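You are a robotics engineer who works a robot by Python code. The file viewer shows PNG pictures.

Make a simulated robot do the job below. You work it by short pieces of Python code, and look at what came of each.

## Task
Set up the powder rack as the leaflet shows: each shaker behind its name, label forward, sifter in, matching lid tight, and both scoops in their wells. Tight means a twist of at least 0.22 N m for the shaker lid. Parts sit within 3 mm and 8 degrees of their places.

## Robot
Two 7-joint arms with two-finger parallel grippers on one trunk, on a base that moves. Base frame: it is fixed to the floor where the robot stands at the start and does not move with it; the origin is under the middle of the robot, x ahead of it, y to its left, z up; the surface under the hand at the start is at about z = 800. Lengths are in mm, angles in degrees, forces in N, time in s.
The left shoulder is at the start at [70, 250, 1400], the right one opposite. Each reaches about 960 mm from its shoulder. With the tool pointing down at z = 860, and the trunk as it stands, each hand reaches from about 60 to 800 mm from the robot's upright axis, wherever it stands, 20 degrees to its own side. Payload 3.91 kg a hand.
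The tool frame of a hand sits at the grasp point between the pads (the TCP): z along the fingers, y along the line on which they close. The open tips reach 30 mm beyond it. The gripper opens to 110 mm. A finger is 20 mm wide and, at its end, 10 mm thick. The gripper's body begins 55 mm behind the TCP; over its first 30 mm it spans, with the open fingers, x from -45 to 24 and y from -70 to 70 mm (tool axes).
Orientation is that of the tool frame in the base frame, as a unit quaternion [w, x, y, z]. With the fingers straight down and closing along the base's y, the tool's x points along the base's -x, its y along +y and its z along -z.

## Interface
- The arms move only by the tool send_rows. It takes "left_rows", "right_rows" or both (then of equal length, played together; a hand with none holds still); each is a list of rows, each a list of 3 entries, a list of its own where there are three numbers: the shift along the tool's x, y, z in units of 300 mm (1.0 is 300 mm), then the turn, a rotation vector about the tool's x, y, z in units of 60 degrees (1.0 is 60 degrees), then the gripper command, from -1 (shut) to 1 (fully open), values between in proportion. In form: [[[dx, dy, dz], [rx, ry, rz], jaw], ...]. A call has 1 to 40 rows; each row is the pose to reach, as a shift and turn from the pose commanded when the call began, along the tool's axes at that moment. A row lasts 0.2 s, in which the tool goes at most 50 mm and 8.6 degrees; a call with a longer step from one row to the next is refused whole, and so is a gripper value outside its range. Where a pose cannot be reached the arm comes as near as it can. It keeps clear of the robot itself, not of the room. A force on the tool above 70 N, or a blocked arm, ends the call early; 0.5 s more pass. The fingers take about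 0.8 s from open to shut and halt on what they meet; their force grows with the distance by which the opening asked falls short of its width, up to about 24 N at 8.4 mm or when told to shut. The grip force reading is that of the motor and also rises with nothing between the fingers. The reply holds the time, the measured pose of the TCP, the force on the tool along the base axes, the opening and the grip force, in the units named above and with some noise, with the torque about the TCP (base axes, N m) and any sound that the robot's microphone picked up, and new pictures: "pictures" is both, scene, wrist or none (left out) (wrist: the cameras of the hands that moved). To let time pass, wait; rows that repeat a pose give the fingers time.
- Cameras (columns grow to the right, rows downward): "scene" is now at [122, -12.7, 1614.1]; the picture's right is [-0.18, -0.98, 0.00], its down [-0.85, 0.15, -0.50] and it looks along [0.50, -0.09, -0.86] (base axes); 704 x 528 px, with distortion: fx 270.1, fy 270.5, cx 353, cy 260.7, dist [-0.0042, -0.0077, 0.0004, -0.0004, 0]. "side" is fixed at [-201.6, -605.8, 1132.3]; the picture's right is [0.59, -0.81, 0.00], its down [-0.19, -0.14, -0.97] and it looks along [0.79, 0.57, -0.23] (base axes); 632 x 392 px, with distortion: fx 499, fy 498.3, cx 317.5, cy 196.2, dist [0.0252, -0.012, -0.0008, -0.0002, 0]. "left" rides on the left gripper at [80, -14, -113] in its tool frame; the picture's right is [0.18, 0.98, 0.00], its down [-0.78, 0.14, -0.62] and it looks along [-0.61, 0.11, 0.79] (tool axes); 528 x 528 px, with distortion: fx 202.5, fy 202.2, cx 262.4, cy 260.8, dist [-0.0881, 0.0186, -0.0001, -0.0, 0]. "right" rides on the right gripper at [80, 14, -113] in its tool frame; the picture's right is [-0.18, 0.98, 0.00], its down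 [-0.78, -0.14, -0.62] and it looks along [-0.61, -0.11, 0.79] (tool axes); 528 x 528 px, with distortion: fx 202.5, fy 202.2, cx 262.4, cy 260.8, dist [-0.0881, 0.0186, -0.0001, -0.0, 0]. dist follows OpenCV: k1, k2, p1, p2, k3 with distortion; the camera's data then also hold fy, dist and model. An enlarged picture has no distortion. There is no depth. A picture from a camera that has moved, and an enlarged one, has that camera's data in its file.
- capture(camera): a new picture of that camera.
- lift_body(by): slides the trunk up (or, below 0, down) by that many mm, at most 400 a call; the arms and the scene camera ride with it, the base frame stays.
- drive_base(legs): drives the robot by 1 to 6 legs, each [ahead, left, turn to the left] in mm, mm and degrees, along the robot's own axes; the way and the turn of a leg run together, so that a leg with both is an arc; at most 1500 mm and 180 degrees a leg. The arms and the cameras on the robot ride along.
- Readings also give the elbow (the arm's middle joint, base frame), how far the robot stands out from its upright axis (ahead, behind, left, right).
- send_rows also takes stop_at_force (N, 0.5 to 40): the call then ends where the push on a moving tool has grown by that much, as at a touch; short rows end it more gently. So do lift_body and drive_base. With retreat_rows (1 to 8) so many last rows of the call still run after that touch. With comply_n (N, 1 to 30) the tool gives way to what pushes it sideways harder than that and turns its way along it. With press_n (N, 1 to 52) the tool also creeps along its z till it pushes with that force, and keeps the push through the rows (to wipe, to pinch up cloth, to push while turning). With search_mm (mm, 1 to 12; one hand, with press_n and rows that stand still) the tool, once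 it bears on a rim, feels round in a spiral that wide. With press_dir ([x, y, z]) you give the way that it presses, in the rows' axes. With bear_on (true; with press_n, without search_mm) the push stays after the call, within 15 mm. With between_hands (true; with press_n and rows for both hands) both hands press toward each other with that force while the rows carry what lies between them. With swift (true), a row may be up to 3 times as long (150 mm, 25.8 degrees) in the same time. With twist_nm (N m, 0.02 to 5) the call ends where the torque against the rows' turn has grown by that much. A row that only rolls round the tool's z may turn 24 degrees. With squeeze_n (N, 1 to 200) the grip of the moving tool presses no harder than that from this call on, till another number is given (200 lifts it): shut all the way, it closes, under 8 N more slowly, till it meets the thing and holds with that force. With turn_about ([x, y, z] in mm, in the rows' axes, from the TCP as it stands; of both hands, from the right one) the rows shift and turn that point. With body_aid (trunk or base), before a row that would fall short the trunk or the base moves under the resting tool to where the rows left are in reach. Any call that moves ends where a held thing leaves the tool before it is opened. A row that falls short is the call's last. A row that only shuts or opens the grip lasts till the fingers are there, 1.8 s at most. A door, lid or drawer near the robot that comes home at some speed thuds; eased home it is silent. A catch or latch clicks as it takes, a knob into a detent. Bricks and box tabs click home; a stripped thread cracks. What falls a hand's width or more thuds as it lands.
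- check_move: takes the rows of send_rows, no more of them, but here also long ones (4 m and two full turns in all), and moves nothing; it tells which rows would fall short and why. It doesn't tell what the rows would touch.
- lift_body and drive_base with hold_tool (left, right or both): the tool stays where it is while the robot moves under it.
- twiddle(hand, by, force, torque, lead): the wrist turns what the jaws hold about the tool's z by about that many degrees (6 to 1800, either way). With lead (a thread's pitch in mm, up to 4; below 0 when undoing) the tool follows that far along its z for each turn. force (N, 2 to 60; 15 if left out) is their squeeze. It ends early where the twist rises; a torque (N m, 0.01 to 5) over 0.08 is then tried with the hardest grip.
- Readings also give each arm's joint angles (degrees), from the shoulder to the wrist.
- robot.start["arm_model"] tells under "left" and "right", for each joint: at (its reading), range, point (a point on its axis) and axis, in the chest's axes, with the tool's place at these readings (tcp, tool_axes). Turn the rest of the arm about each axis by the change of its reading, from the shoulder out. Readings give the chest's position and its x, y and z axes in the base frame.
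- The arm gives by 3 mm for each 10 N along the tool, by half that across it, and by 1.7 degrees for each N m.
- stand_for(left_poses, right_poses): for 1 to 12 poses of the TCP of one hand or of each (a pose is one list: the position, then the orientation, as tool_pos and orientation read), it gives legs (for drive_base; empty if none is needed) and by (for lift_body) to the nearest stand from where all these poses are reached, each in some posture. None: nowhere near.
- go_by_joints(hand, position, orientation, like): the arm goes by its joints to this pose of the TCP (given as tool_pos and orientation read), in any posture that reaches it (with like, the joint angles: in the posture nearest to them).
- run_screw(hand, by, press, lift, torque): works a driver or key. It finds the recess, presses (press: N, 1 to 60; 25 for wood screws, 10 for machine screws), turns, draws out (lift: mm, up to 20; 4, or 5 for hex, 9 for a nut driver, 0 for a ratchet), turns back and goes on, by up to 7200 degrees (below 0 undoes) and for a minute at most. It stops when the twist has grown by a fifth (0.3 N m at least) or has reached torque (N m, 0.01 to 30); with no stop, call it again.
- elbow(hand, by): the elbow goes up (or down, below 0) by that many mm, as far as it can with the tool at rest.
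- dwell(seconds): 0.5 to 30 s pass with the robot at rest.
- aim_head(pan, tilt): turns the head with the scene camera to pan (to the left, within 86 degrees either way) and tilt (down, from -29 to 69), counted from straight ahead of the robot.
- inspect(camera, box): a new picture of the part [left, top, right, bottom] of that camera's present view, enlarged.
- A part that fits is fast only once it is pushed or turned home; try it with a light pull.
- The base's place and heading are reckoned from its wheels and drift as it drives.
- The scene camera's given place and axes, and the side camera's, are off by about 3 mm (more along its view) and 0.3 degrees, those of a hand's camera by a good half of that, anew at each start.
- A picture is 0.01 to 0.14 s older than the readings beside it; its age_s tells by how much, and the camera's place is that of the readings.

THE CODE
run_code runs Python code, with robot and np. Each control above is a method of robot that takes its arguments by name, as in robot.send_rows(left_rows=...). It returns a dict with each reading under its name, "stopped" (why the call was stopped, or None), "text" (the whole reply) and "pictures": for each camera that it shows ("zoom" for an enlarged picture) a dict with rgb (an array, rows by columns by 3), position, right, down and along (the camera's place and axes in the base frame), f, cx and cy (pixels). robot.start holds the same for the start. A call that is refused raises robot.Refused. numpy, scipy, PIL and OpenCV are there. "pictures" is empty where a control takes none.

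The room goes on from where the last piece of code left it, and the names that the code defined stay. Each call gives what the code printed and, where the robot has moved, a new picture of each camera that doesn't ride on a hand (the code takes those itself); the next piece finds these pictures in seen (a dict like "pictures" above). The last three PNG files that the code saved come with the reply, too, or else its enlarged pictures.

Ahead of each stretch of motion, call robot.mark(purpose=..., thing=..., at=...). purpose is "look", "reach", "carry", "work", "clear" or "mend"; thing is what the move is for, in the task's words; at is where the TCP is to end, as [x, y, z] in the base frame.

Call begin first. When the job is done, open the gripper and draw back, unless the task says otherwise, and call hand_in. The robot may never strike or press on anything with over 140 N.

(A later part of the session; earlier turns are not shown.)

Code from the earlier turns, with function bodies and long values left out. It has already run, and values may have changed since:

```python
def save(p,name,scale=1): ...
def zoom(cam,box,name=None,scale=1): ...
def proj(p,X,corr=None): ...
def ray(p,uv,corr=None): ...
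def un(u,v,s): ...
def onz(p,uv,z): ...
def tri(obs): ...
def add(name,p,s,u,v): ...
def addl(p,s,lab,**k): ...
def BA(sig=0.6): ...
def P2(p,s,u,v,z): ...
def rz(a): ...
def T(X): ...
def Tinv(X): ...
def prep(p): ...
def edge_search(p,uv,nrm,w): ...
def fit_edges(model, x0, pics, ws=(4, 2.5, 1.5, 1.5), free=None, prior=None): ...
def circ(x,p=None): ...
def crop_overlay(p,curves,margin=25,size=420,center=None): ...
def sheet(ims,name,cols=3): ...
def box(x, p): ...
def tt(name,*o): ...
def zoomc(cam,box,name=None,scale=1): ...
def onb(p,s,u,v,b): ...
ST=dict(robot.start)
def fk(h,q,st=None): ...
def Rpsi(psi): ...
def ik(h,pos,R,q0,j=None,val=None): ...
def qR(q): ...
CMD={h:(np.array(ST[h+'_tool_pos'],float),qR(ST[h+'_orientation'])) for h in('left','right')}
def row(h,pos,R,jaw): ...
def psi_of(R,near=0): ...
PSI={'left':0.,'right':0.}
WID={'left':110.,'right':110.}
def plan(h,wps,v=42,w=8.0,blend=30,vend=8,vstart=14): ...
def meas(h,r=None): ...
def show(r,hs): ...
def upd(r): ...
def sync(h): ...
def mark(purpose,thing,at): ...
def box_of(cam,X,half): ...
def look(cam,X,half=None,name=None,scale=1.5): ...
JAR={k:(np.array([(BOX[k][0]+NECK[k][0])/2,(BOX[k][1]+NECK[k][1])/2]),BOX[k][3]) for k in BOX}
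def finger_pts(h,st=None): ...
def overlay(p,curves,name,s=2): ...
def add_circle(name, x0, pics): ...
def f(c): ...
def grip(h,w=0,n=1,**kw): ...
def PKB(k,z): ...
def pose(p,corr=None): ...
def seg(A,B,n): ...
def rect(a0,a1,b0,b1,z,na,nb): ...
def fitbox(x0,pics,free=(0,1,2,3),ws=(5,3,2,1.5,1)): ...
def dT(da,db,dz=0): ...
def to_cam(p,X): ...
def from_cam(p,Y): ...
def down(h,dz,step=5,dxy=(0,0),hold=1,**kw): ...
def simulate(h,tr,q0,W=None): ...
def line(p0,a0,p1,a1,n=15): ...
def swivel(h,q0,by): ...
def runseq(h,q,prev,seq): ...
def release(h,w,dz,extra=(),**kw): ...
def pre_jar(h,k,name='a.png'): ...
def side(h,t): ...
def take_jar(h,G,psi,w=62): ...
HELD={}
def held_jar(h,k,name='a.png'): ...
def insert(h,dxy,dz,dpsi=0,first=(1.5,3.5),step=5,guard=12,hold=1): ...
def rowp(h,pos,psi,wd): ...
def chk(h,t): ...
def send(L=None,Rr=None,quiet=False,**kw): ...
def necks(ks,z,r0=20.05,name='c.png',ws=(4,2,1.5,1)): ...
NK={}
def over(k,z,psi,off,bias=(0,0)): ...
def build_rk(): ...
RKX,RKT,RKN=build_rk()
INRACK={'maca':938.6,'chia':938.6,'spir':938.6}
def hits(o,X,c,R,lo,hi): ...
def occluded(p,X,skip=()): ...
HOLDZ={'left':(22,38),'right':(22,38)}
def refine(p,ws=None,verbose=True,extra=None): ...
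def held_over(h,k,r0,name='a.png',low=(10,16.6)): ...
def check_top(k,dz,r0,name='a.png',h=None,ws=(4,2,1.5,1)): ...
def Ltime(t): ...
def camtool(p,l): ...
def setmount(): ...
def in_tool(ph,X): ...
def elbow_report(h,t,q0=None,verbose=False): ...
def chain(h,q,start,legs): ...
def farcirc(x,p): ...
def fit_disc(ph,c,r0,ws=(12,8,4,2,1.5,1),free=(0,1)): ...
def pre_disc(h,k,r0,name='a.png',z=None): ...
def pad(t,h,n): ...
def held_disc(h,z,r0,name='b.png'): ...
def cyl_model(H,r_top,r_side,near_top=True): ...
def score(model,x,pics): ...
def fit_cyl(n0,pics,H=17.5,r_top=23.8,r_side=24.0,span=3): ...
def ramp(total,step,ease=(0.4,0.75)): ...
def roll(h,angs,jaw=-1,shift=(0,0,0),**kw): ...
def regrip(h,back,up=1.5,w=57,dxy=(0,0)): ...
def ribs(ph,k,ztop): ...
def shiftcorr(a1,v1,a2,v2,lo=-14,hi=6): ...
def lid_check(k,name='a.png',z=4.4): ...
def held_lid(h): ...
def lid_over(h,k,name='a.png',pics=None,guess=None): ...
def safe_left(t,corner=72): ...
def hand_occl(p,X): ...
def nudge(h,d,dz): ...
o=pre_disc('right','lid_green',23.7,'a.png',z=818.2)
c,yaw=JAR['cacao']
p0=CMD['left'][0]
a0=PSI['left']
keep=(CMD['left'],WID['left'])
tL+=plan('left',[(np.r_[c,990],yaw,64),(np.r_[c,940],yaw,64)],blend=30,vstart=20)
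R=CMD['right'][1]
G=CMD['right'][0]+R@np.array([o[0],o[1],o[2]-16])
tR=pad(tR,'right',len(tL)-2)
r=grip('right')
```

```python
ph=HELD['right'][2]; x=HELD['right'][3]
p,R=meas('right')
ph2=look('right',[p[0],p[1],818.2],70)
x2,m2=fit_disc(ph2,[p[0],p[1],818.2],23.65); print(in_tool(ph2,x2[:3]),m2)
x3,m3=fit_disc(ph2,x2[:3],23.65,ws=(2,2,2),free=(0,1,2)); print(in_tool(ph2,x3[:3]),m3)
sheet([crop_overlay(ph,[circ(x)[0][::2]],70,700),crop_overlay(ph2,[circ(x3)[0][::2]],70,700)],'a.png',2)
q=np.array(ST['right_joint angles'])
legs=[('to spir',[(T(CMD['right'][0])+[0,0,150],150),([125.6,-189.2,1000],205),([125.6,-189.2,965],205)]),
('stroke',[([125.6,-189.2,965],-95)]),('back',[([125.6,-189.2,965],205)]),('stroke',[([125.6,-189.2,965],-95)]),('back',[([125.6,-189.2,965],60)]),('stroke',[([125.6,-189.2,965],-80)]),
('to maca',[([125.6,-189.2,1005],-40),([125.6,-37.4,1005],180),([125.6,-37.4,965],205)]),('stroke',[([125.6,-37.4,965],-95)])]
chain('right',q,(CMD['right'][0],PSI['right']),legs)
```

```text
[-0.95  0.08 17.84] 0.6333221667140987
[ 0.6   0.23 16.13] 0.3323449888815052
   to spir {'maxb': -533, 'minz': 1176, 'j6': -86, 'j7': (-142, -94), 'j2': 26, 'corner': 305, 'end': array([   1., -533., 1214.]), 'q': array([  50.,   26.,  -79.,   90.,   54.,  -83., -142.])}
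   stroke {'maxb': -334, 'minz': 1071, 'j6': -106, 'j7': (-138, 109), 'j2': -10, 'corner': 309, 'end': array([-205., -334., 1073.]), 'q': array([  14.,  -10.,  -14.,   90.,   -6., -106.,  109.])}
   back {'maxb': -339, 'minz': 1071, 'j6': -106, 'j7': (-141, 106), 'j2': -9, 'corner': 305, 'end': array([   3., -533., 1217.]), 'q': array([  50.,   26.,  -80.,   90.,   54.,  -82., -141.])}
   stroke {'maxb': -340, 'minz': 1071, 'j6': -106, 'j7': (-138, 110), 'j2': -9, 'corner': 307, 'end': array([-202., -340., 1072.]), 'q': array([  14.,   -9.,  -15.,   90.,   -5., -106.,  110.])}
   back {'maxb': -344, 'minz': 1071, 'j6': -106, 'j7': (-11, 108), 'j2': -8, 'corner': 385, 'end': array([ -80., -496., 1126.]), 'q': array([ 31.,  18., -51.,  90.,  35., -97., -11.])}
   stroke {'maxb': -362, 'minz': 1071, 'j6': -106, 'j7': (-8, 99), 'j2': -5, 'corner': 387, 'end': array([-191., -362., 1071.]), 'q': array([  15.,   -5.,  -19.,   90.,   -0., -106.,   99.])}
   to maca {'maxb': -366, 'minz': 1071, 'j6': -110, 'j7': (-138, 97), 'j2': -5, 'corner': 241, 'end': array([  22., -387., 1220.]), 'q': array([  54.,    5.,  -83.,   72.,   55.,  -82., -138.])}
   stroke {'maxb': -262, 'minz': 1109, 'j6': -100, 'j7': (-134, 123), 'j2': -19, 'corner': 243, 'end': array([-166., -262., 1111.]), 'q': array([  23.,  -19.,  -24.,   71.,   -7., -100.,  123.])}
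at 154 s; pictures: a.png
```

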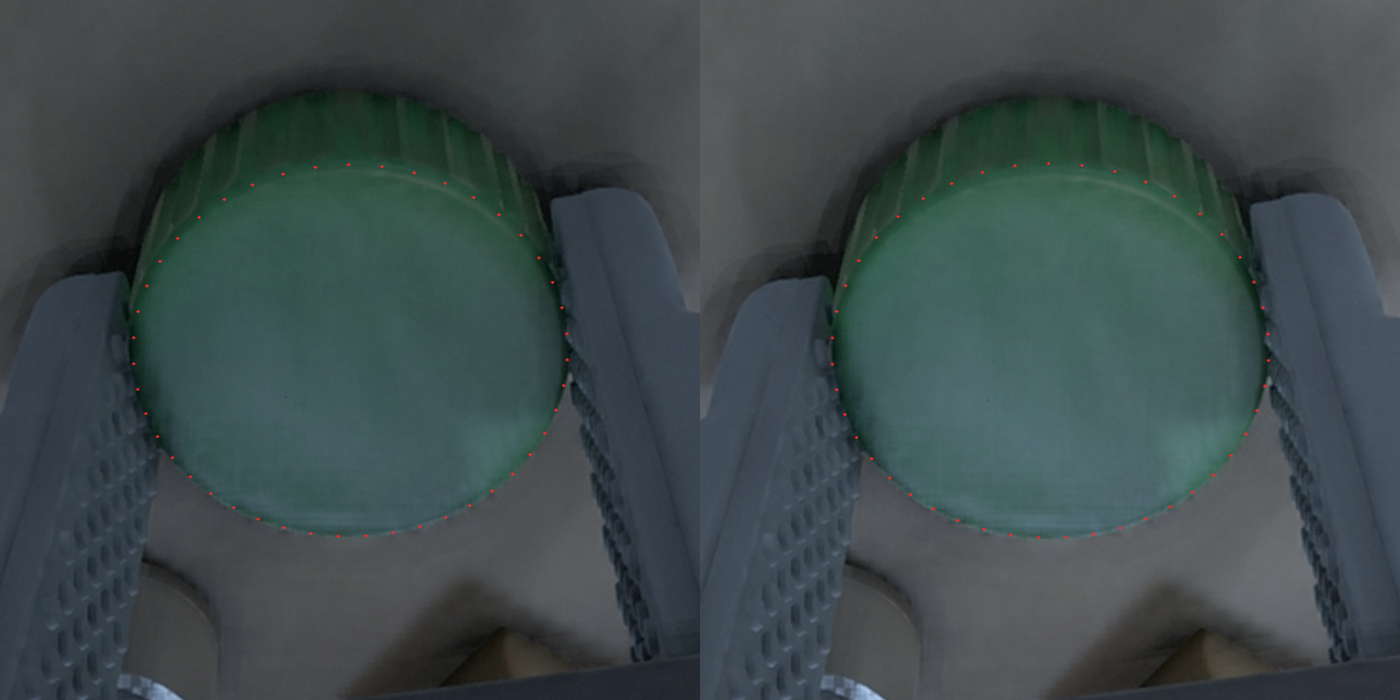

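```python
X=0.3*x2[:3]+0.7*x3[:3]; off=in_tool(ph2,X); HELD['right']=(to_cam(ph2,X),off,ph2,x3); print(off)
A0=205; H=over('spir',NK['spir'][2]+24+16.3,A0,off)
p0=CMD['right'][0]
t=plan('right',[(np.r_[p0[:2],1004],150,0),(np.r_[H[:2],1004],A0,0),(H,A0,0)],blend=[55,22])
print([(T(p).round(0).tolist(),round(a)) for p,a,w in t])
assert chk('right',t)
mark('carry','green lid',H-[0,0,13.6])
r=send(Rr=t); assert not r['stopped']
ph,ps,pd,xa=lid_over('right','spir')
```

```text
[ 0.13  0.18 16.64]
[([217.0, -323.0, 851.0], 128), ([217.0, -323.0, 880.0], 132), ([217.0, -323.0, 920.0], 138), ([216.0, -322.0, 962.0], 144), ([209.0, -313.0, 989.0], 152), ([199.0, -297.0, 1001.0], 160), ([187.0, -279.0, 1004.0], 168), ([174.0, -260.0, 1004.0], 176), ([161.0, -241.0, 1004.0], 184), ([148.0, -222.0, 1004.0], 191), ([138.0, -208.0, 1004.0], 197), ([130.0, -196.0, 1001.0], 202), ([126.0, -190.0, 988.0], 205), ([125.0, -189.0, 979.0], 205)]
check right every row is in reach
right pos [532.4 -85.7 980.8] T [ 126.25 -188.94  980.8 ] err [0.84 0.14 1.96] rot err [ 0.24  0.52 -0.18] psi 205.0 w 46.3 grip 24.3 F [0.2, -0.1, -1.2] M [0.03, 0.0, 0.02]
   q [50.1, 26.3, -78.0, 92.5, 54.7, -84.6, -140.7] elbowT [   3.5  -536.63 1219.1 ]
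t 157.2 stopped: None {"right joints allow a turn about the tool's z of": [300.0, -40.0], 'stops so far': 2} [6.0, 0.4, 1450.1] [0.4, -3.0, -0.0]
refine right [-0.44 -0.87 -0.21 -0.12  0.1   0.11] n 100 inl 99 med 0.2
refine scene [ 0.29 -0.04 -0.07  0.   -0.01 -0.01] n 192 inl 186 med 0.3
refine side [ 0.24  0.19  0.31 -0.02  0.01  0.01] n 134 inl 113 med 0.39
by hand cam alone [-0.72 -0.11 24.37]
fixed cams [ 0.13  0.07 24.98] 0.42 [56, 110]
all cams [-0.15  0.09 25.02] 0.55 in tool [ 0.71  0.32 15.99]
at 157 s; pictures: scene, side, a.png
```

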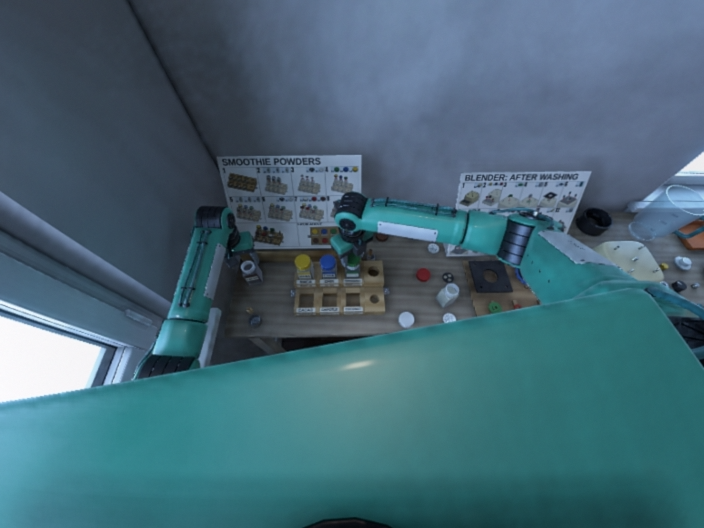

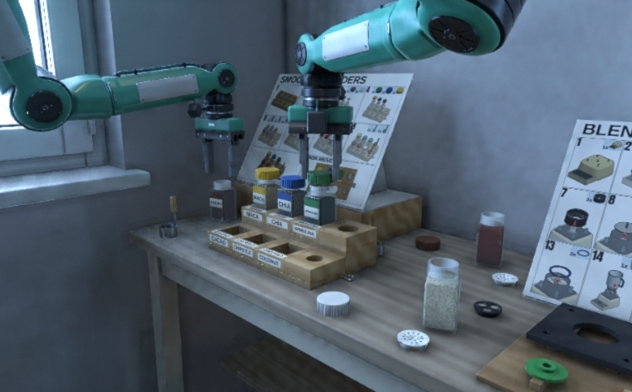

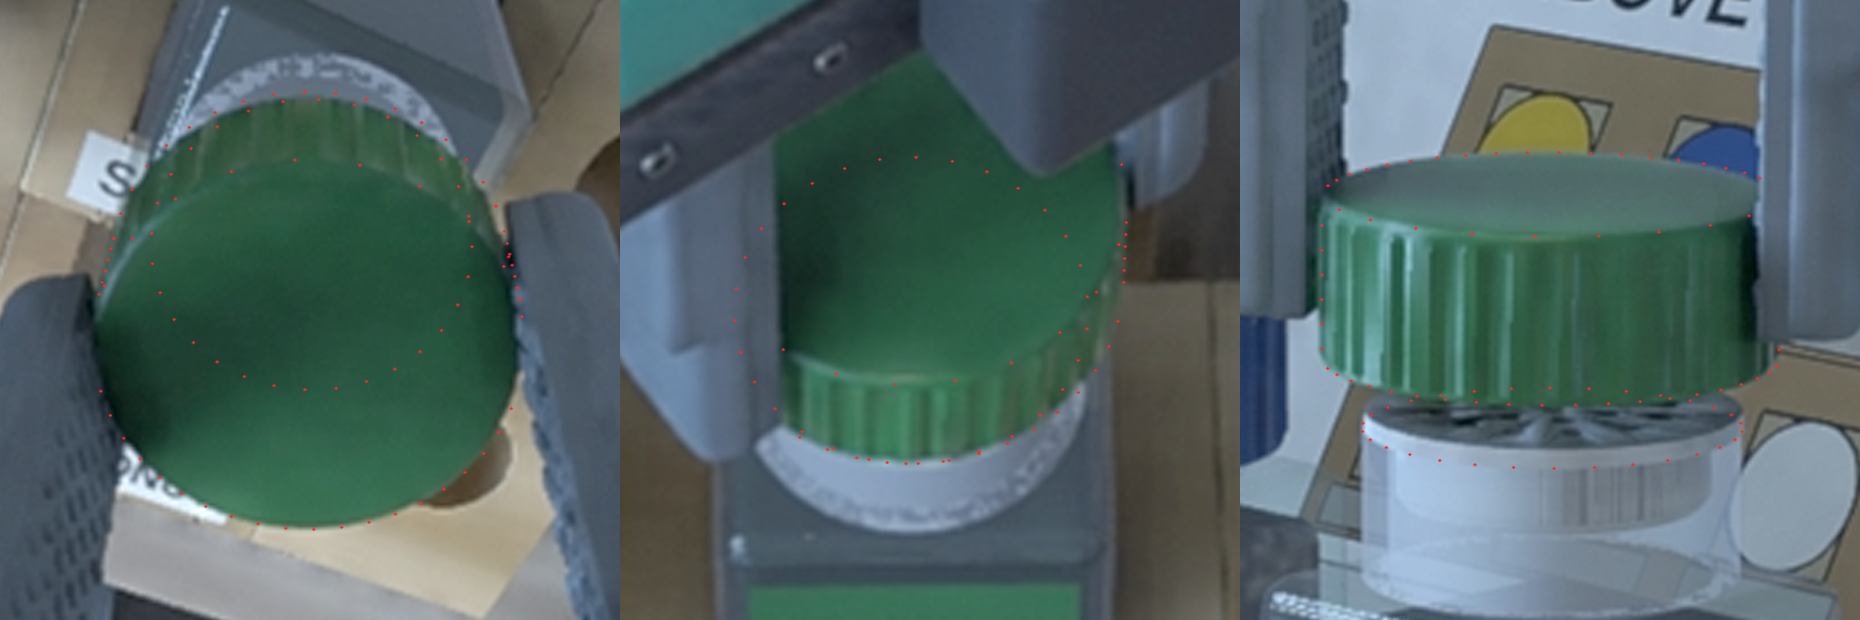

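```python
r=insert('right',(0,-0.05),14.5,first=(1.5,4.0),step=3.6,guard=7)
ph,ps,pd,xa=lid_over('right','spir')
```

```text
right pos [533.7 -84.8 974.5] T [ 127.39 -187.85  974.5 ] err [ 2.14  1.09 10.16] rot err [0.32 0.66 0.18] psi 205.0 w 46.3 grip 23.9 F [1.8, -0.8, -0.1] M [0.0, -0.01, -0.01]
   q [49.9, 26.0, -78.2, 91.7, 54.6, -84.0, -141.4] elbowT [   2.28 -534.7  1218.2 ]
t 158.6 stopped: stopped in row 5 (right hand): the force on the tool changed by as much as was asked; the commanded pose now lies on the row's line, as far along as the tool got {"right joints allow a turn about the tool's z of": [290.0, -40.0], 'stops so far': 2} [6.4, 0.3, 1450.0] [0.4, -3.0, -0.0]
refine right [-0.72 -1.2  -0.87 -0.18 -0.    0.14] n 94 inl 94 med 0.24
refine scene [ 0.27 -0.03 -0.03  0.   -0.01  0.  ] n 190 inl 187 med 0.29
refine side [ 0.25  0.17  0.35 -0.02  0.    0.01] n 134 inl 124 med 0.34
by hand cam alone [ 0.28  0.34 18.53]
fixed cams [ 1.33  0.35 19.74] 0.54 [56, 109]
all cams [ 0.87  0.61 19.75] 0.51 in tool [ 0.77  0.28 15.42]
at 159 s; pictures: scene, side, a.png
```

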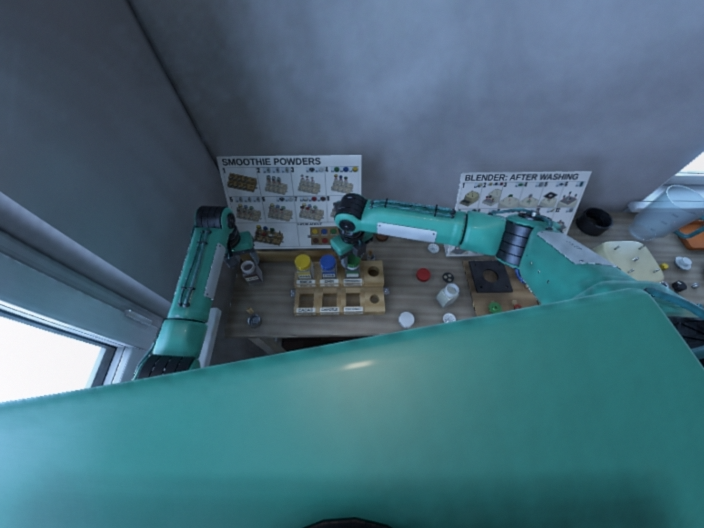

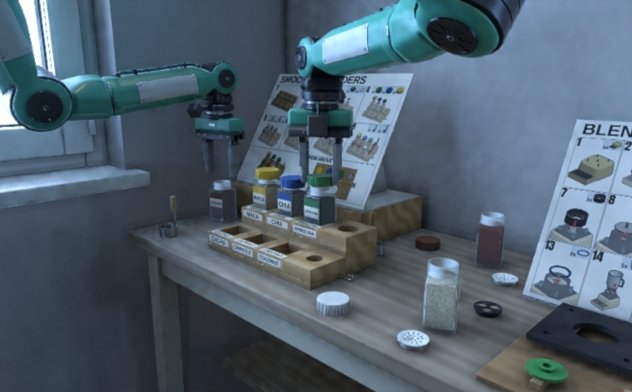

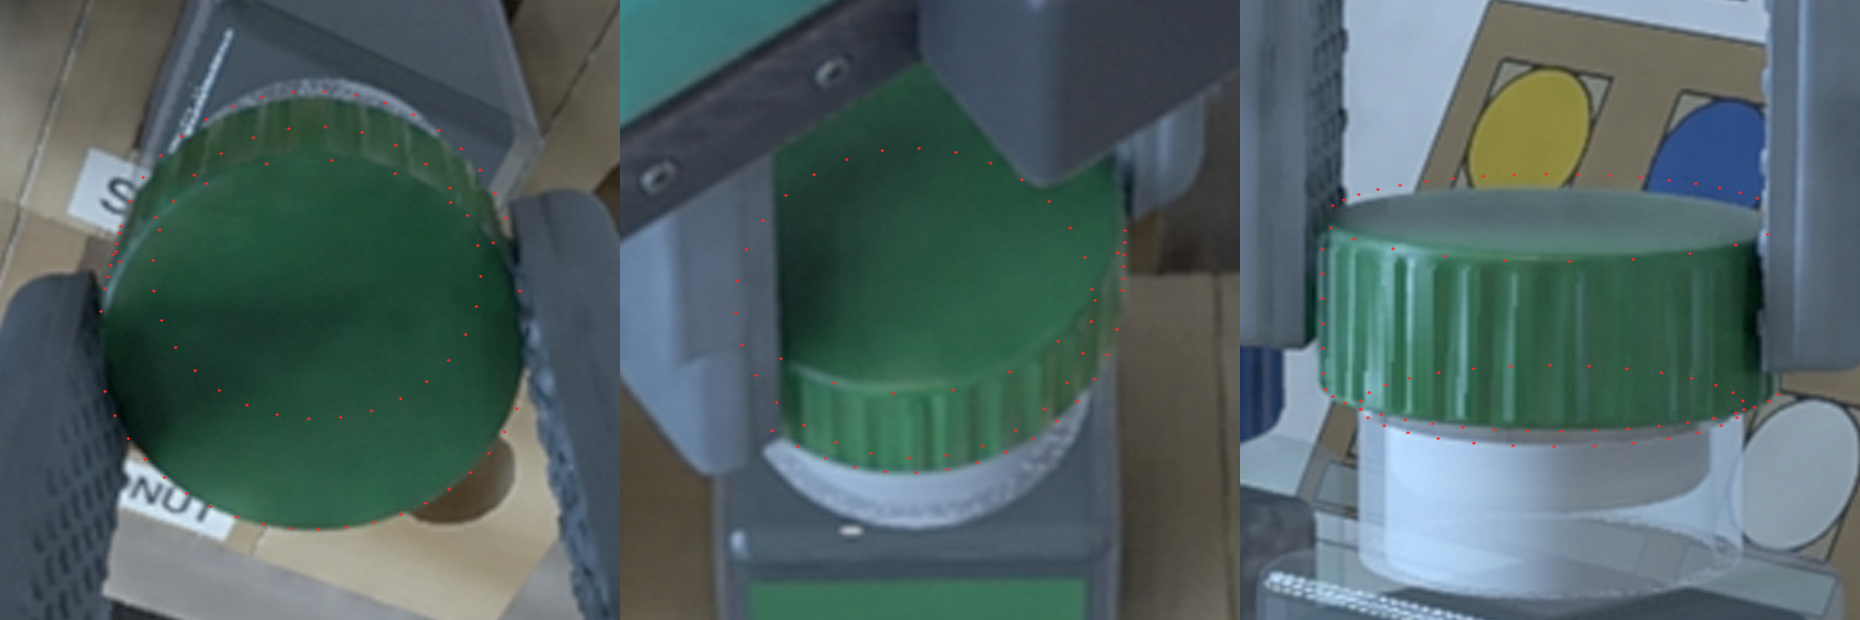

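```python
r=nudge('right',(-1.1,-0.5),0.0)
ph,ps,pd,xa=lid_over('right','spir')
```

```text
right pos [531.1 -84.  974.8] T [ 124.7  -187.47  974.8 ] err [-1.43  1.12  0.3 ] rot err [-0.04 -0.36  0.  ] psi 205.2 w 46.3 grip 24.3 F [0.5, -0.1, 0.1] M [0.03, 0.01, 0.01]
   q [49.8, 26.3, -78.5, 92.6, 53.5, -83.8, -140.7] elbowT [  -0.62 -537.49 1214.3 ]
t 159.3 stopped: None {"right joints allow a turn about the tool's z of": [290.0, -40.0], 'stops so far': 2} [5.9, 0.4, 1450.1] [0.4, -3.0, -0.0]
refine right [-2.99 -0.55  0.93 -0.16  0.3   0.33] n 65 inl 54 med 0.19
refine scene [ 0.26 -0.08 -0.07  0.   -0.   -0.01] n 194 inl 186 med 0.34
refine side [ 0.24  0.17  0.35 -0.02  0.    0.01] n 134 inl 121 med 0.35
by hand cam alone [-2.6  -0.4  20.58]
fixed cams [-0.99 -0.09 20.23] 0.52 [57, 108]
all cams [-3.   -0.45 20.47] 0.71 in tool [-0.22  0.   16.74]
at 159 s; pictures: scene, side, a.png
```

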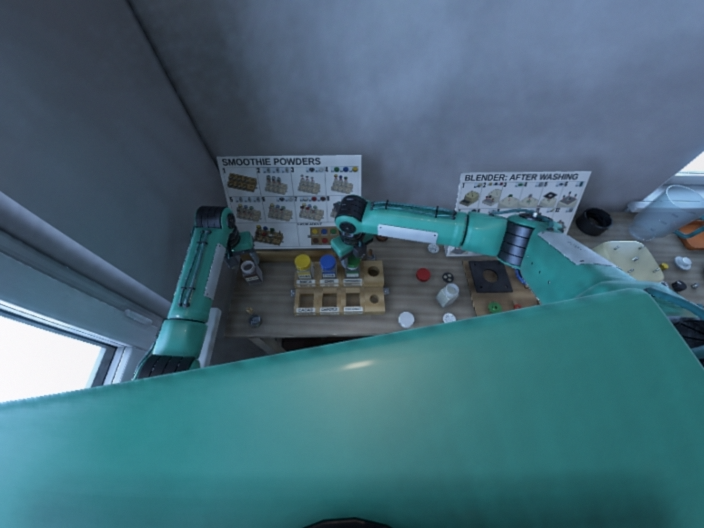

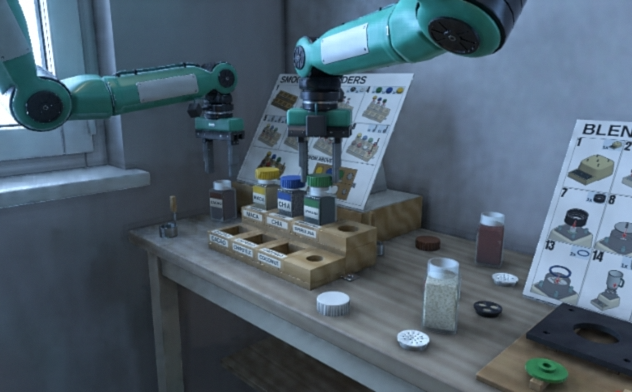

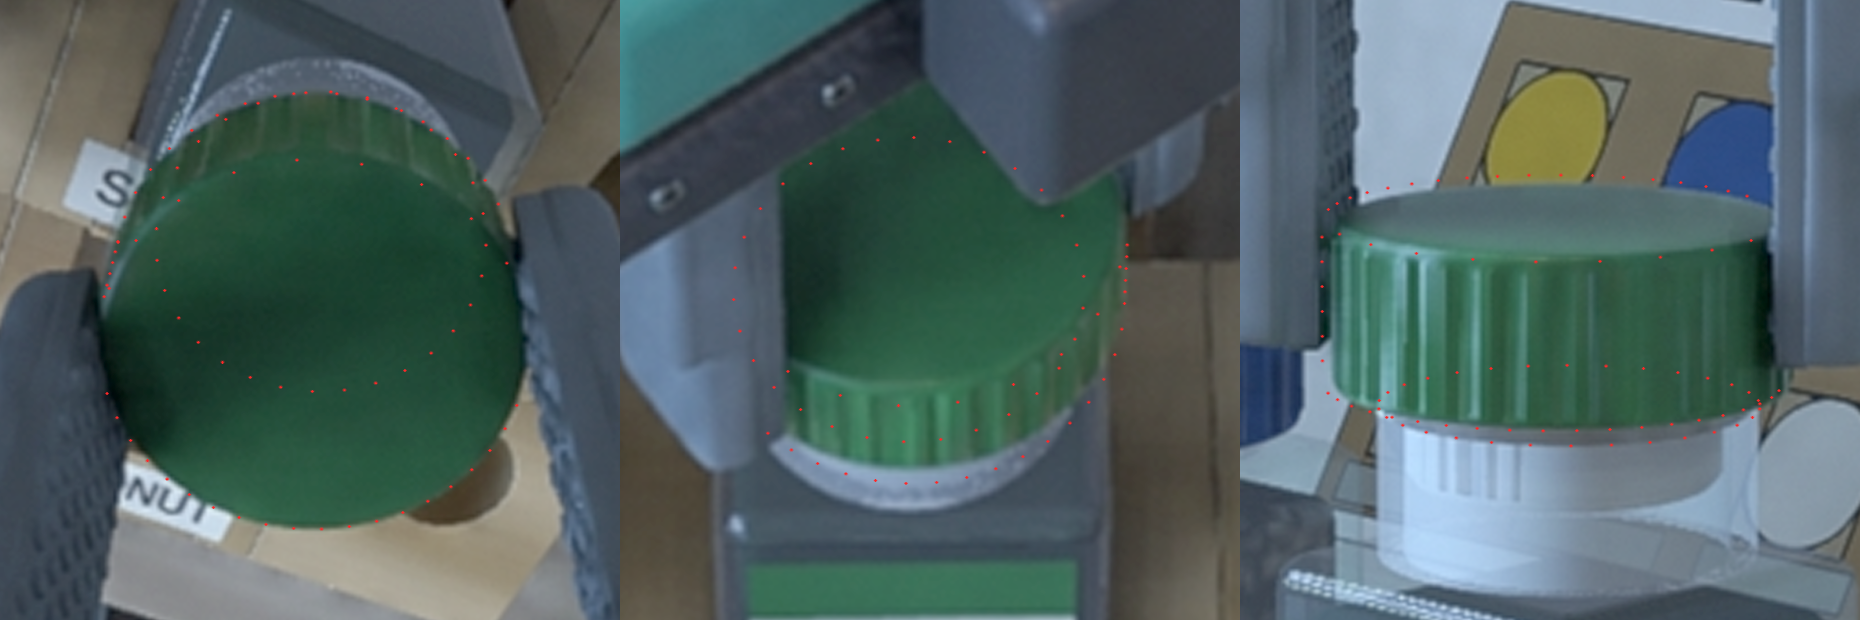

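```python
k='spir'; c=np.r_[NK[k][:2],NK[k][2]+5]
for i in range(2):
    ph=refine(look('right',c+[0,0,-25],130),ws=(14,10,5,2.5,1.5)); n0=from_cam(ph,HELD['right'][0]); print('hand',T(n0)-T(NK[k]),'reading',T(meas('right')[0]))
ps=refine(look('scene',c-[0,0,25],44)); pd=refine(look('side',c-[0,0,25],36))
x,m,model=fit_cyl(NK[k]+dT(-1,0,20),[ps,pd],span=1); print(T(x)-T(NK[k]),m)
sheet([crop_overlay(q,[model(x,q)[0][::2],circ([*NK[k],20.05])[0][::3]],25,900) for q in (ps,pd)],'a.png',2)
overlay(ph,[RKX[::3]],'b.png',2)
```

```text
refine right [-3.   -0.54  0.92 -0.17  0.3   0.33] n 65 inl 54 med 0.2
hand [-2.61 -0.4  20.57] reading [ 124.7  -187.47  974.8 ]
refine right [-1.88 -0.86 -0.37 -0.1  -0.    0.19] n 95 inl 94 med 0.24
hand [-1.38 -0.51 19.28] reading [ 124.7  -187.47  974.8 ]
refine scene [ 0.26 -0.08 -0.08  0.   -0.   -0.01] n 194 inl 188 med 0.32
refine side [ 0.25  0.18  0.35 -0.02  0.    0.01] n 134 inl 122 med 0.36
[-0.97 -0.08 20.22] 0.5046770582767512
at 159 s; pictures: a.png, b.png
```

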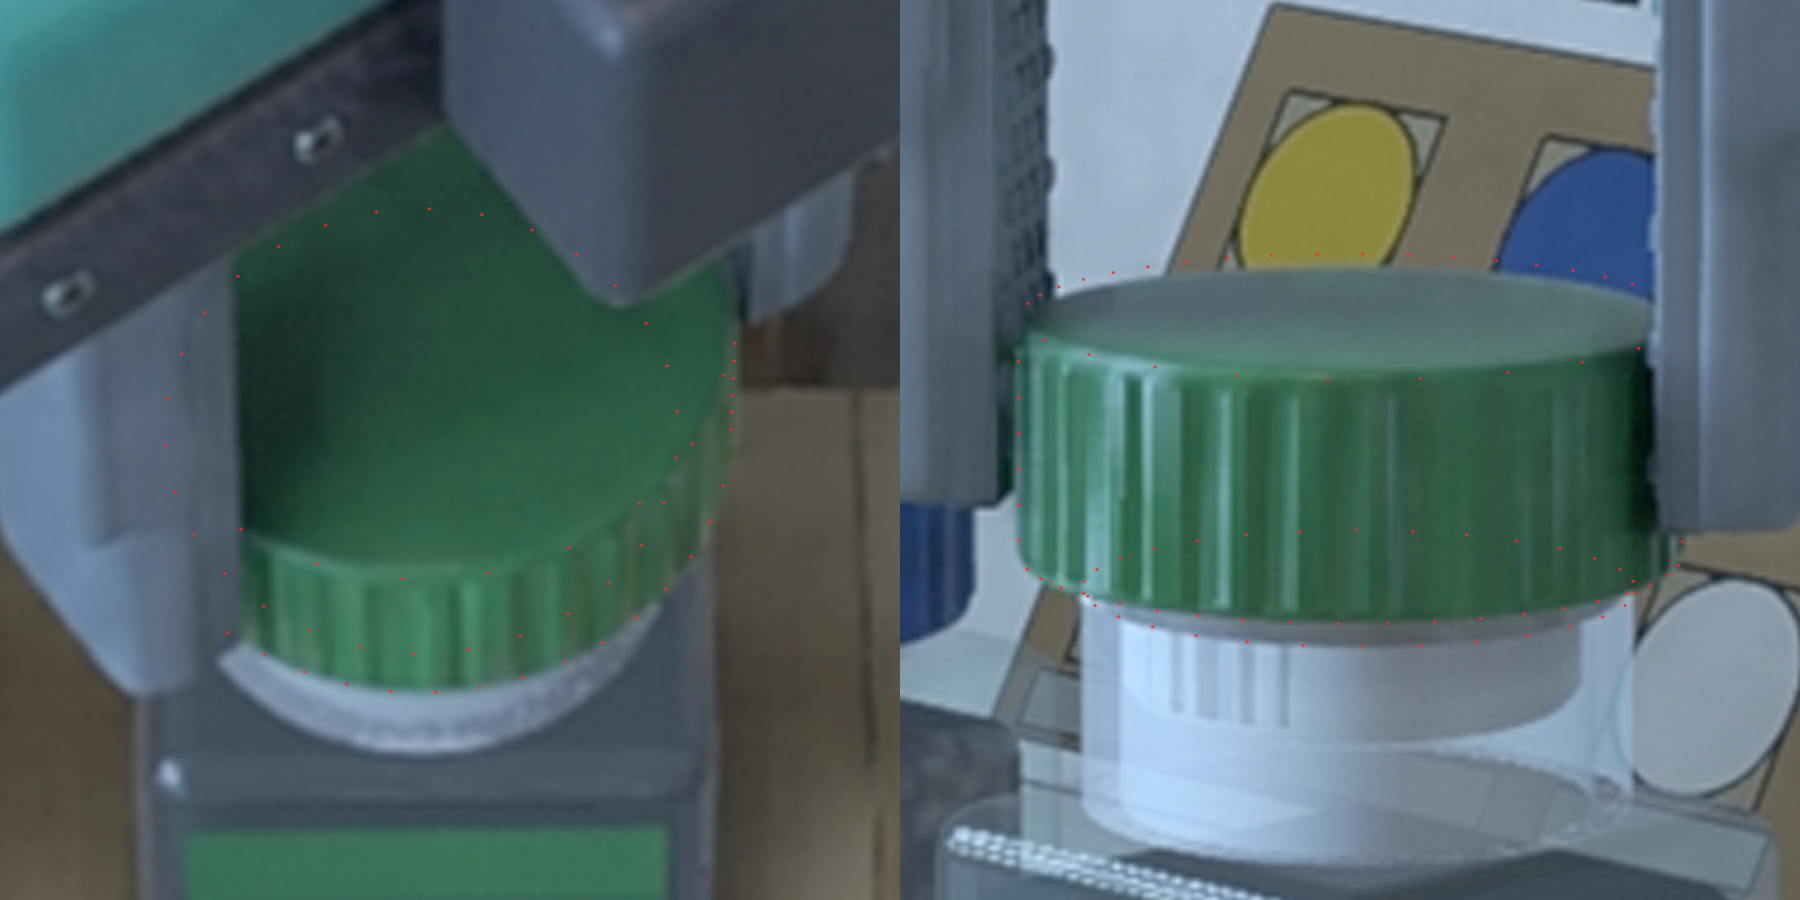

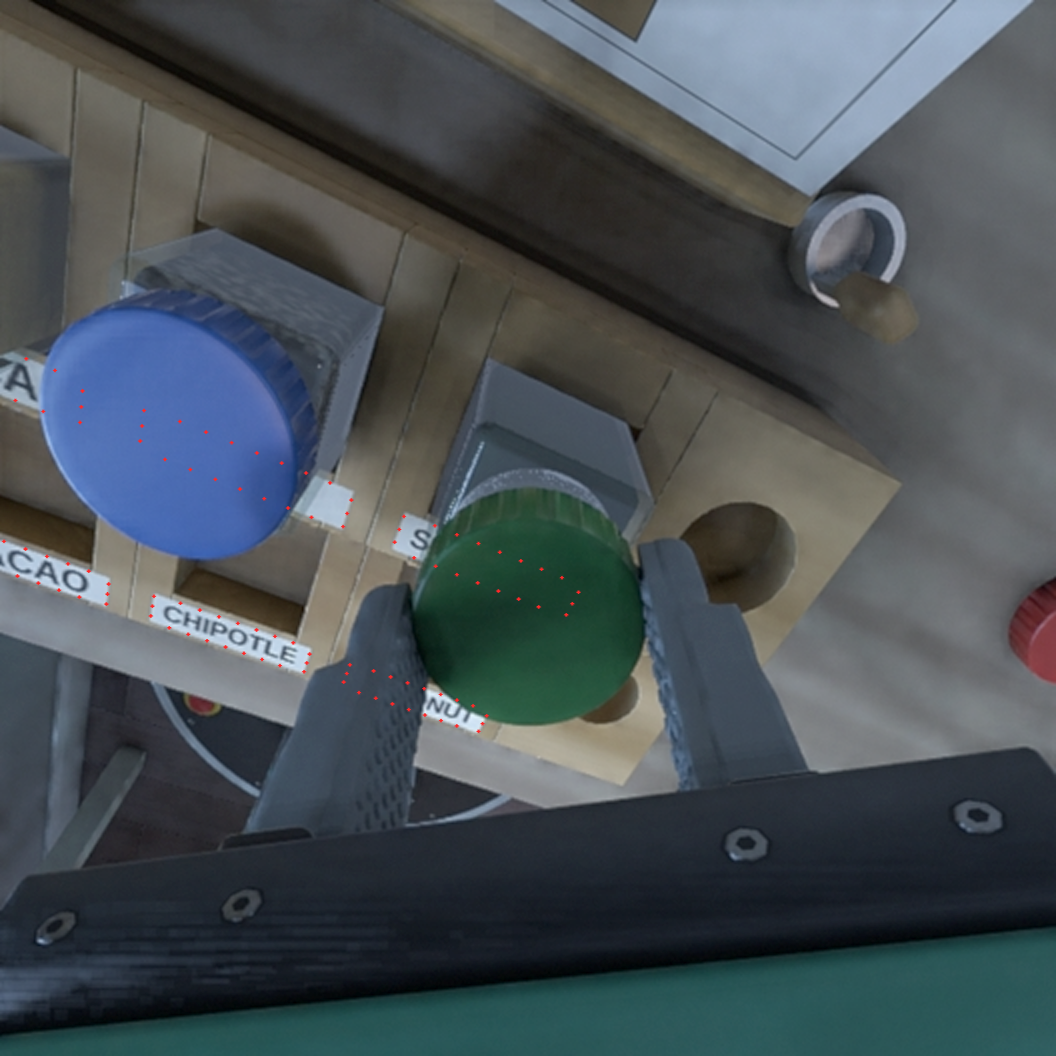

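```python
r=insert('right',(0.5,0.1),9.3,first=(0.5,2.0),step=2.6,guard=7)
ph,ps,pd,xa=lid_over('right','spir')
```

```text
right pos [532.2 -85.7 965.4] T [ 126.05 -188.97  965.4 ] err [-0.84 -0.6   0.2 ] rot err [-0.01 -0.47  0.  ] psi 205.2 w 46.3 grip 23.8 F [0.1, -0.7, 1.4] M [-0.06, -0.04, 0.02]
   q [49.3, 25.9, -78.8, 91.4, 53.0, -82.8, -141.1] elbowT [  -0.86 -537.23 1212.8 ]
t 160.7 stopped: None {"right joints allow a turn about the tool's z of": [290.0, -40.0], 'stops so far': 2} [6.0, 0.3, 1450.1] [0.4, -3.0, -0.0]
refine right [-1.03 -1.64 -0.2  -0.13  0.    0.14] n 92 inl 91 med 0.22
refine scene [ 0.28 -0.   -0.09  0.   -0.01 -0.  ] n 192 inl 187 med 0.32
refine side [ 0.25  0.18  0.34 -0.02  0.    0.01] n 134 inl 115 med 0.4
by hand cam alone [-0.56 -0.38 10.06]
fixed cams [ 0.31  0.59 10.63] 0.52 [56, 109]
all cams [-0.26  0.15 10.76] 0.46 in tool [ 0.69 -0.08 15.94]
at 161 s; pictures: scene, side, a.png
```

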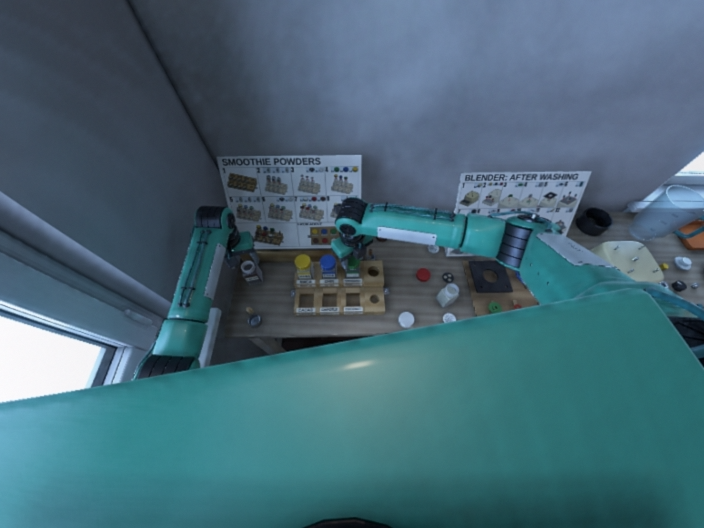

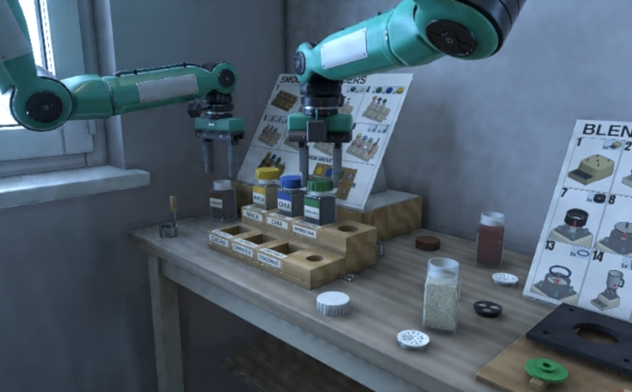

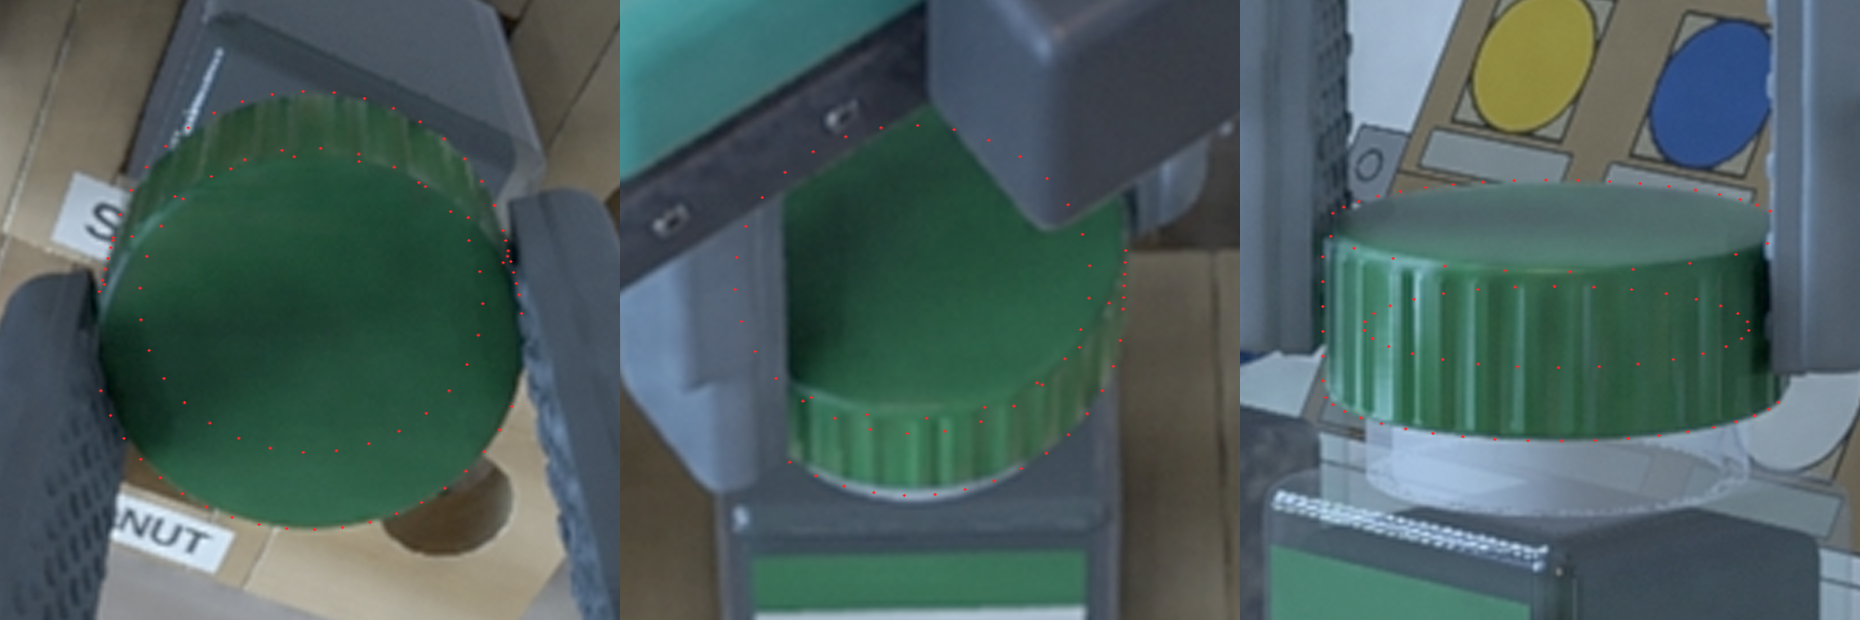

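```python
mark('work','green lid',CMD['right'][0]-[0,0,6])
TOT=0; a0=PSI['right']
r=roll('right',ramp(275,14),press_n=5,twist_nm=0.28); TOT+=a0-PSI['right']; print('total',TOT)
ph,ps,pd,xa=lid_over('right','spir')
```

```text
right pos [532.9 -84.9 962.5] T [ 126.62 -188.07  962.5 ] err [0. 0. 0.] rot err [-0.41  0.01  0.  ] psi -70.1 w 46.3 grip 24.4 F [-0.7, -1.6, 5.2] M [-0.04, 0.07, 0.04]
   q [14.7, -6.0, -18.4, 90.3, -1.4, -106.1, 88.9] elbowT [-192.75 -357.82 1069.5 ]
t 165.6 stopped: None {"right joints allow a turn about the tool's z of": [10.0, -310.0], 'stops so far': 2} [4.0, 0.9, 1450.2] [0.4, -3.0, -0.0]
turned 275.2
total 275.2298583211416
refine right [-0.46 -2.72 -0.83  0.01  0.09  0.51] n 161 inl 151 med 0.36
refine scene [ 0.24  0.   -0.09  0.   -0.   -0.  ] n 203 inl 197 med 0.27
refine side [ 0.25  0.16  0.35 -0.02  0.    0.01] n 134 inl 114 med 0.38
by hand cam alone [ 0.69 -0.42  6.59]
fixed cams [0.31 0.29 8.22] 0.29 [52, 87]
all cams [0.2  0.12 8.27] 0.52 in tool [ 0.84  0.02 14.96]
at 166 s; pictures: scene, side, a.png
```

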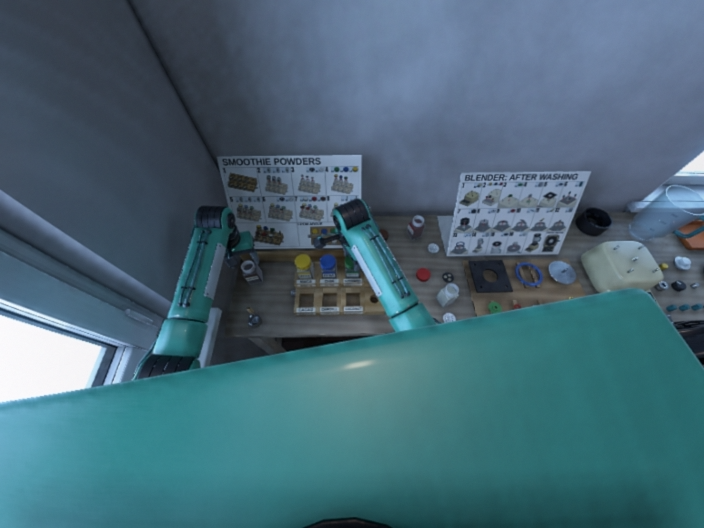

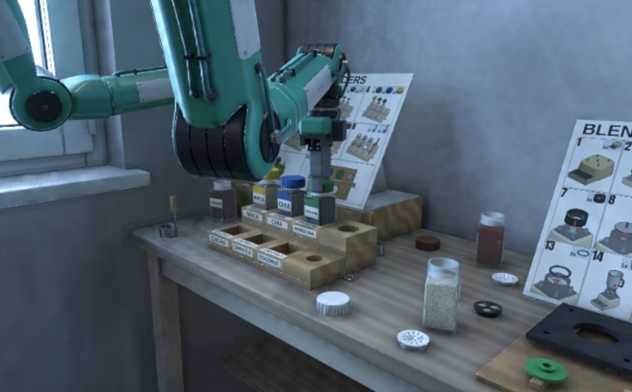

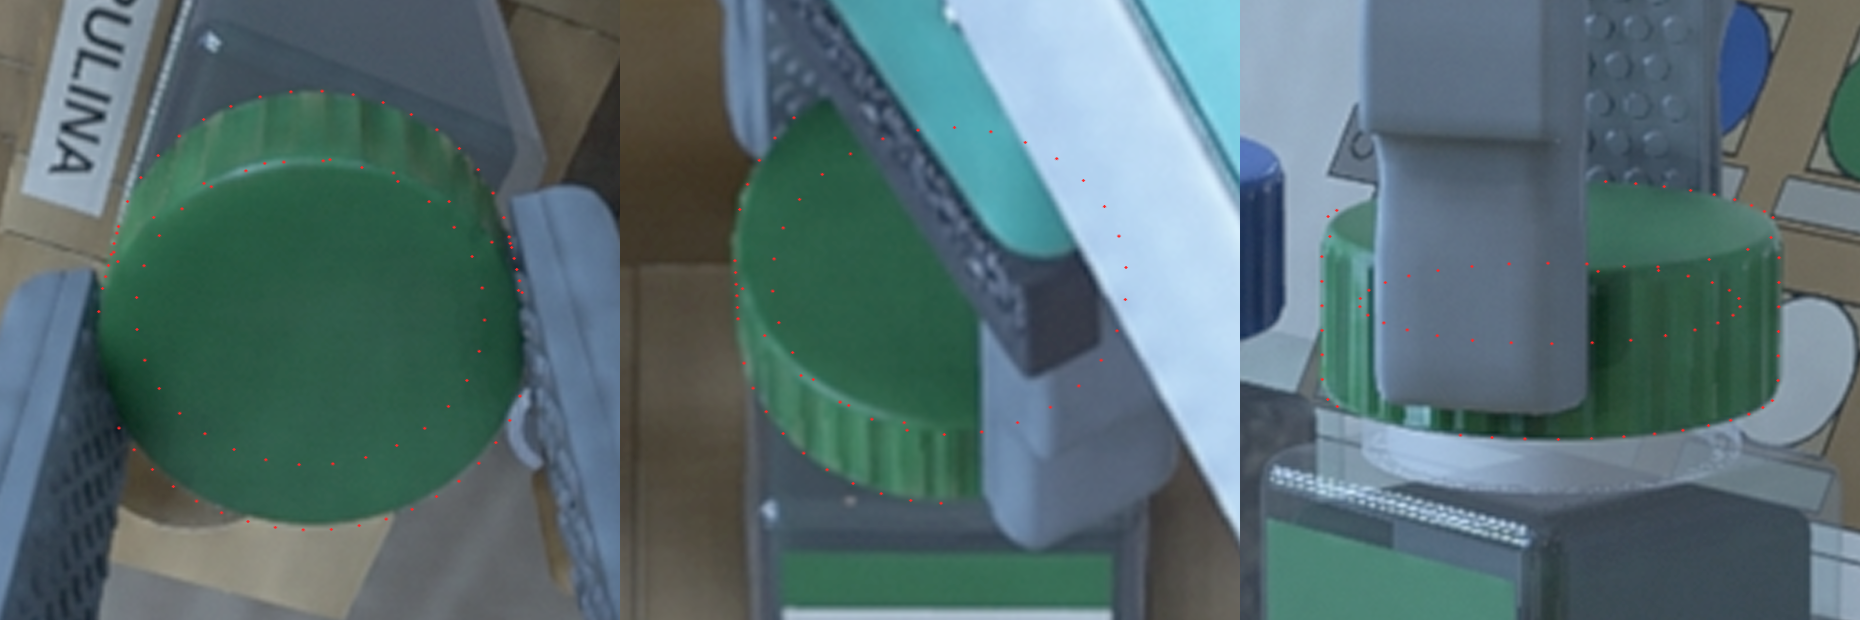

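```python
r=regrip('right',275); a0=PSI['right']
r=roll('right',ramp(275,16),press_n=5,twist_nm=0.28); TOT+=a0-PSI['right']; print('total',TOT)
ph,ps,pd,xa=lid_over('right','spir')
```

```text
right pos [532.8 -84.7 962.4] T [ 126.49 -187.89  962.4 ] err [0. 0. 0.] rot err [-0.09 -0.14  0.  ] psi 205.2 w 46.4 grip 23.8 F [-0.9, -0.5, 0.4] M [-0.02, -0.01, 0.02]
   q [49.8, 25.7, -79.6, 90.7, 53.5, -82.4, -141.1] elbowT [   2.2  -531.67 1214.8 ]
t 169.6 stopped: None {"right joints allow a turn about the tool's z of": [290.0, -40.0], 'stops so far': 2} [5.5, -0.1, 1451.2] [0.4, -3.0, -0.0]
turned -275.2
right pos [532.9 -85.8 960.5] T [ 126.76 -188.96  960.5 ] err [0. 0. 0.] rot err [-0.2  -0.28 -0.  ] psi -69.7 w 46.4 grip 23.9 F [-0.8, -0.3, 3.5] M [-0.1, 0.02, -0.01]
   q [14.7, -5.1, -19.2, 90.2, -0.1, -105.5, 89.5] elbowT [-195.56 -361.81 1072.8 ]
t 173.8 stopped: None {"right joints allow a turn about the tool's z of": [20.0, -310.0], 'stops so far': 2} [4.0, 0.2, 1450.5] [0.4, -3.0, -0.0]
turned 274.9
total 550.1418999470702
refine right [ 0.29 -0.93 -1.6  -0.05  0.04  1.75] n 160 inl 123 med 0.35
refine scene [ 0.25 -0.04 -0.07  0.   -0.   -0.01] n 202 inl 196 med 0.31
refine side [ 0.25  0.16  0.36 -0.02  0.    0.01] n 134 inl 121 med 0.34
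by hand cam alone [ 0.34 -0.29  3.82]
fixed cams [0.75 0.28 5.87] 0.37 [55, 93]
all cams [0.79 0.4  5.83] 0.54 in tool [ 0.48  0.92 14.64]
at 174 s; pictures: scene, side, a.png
```

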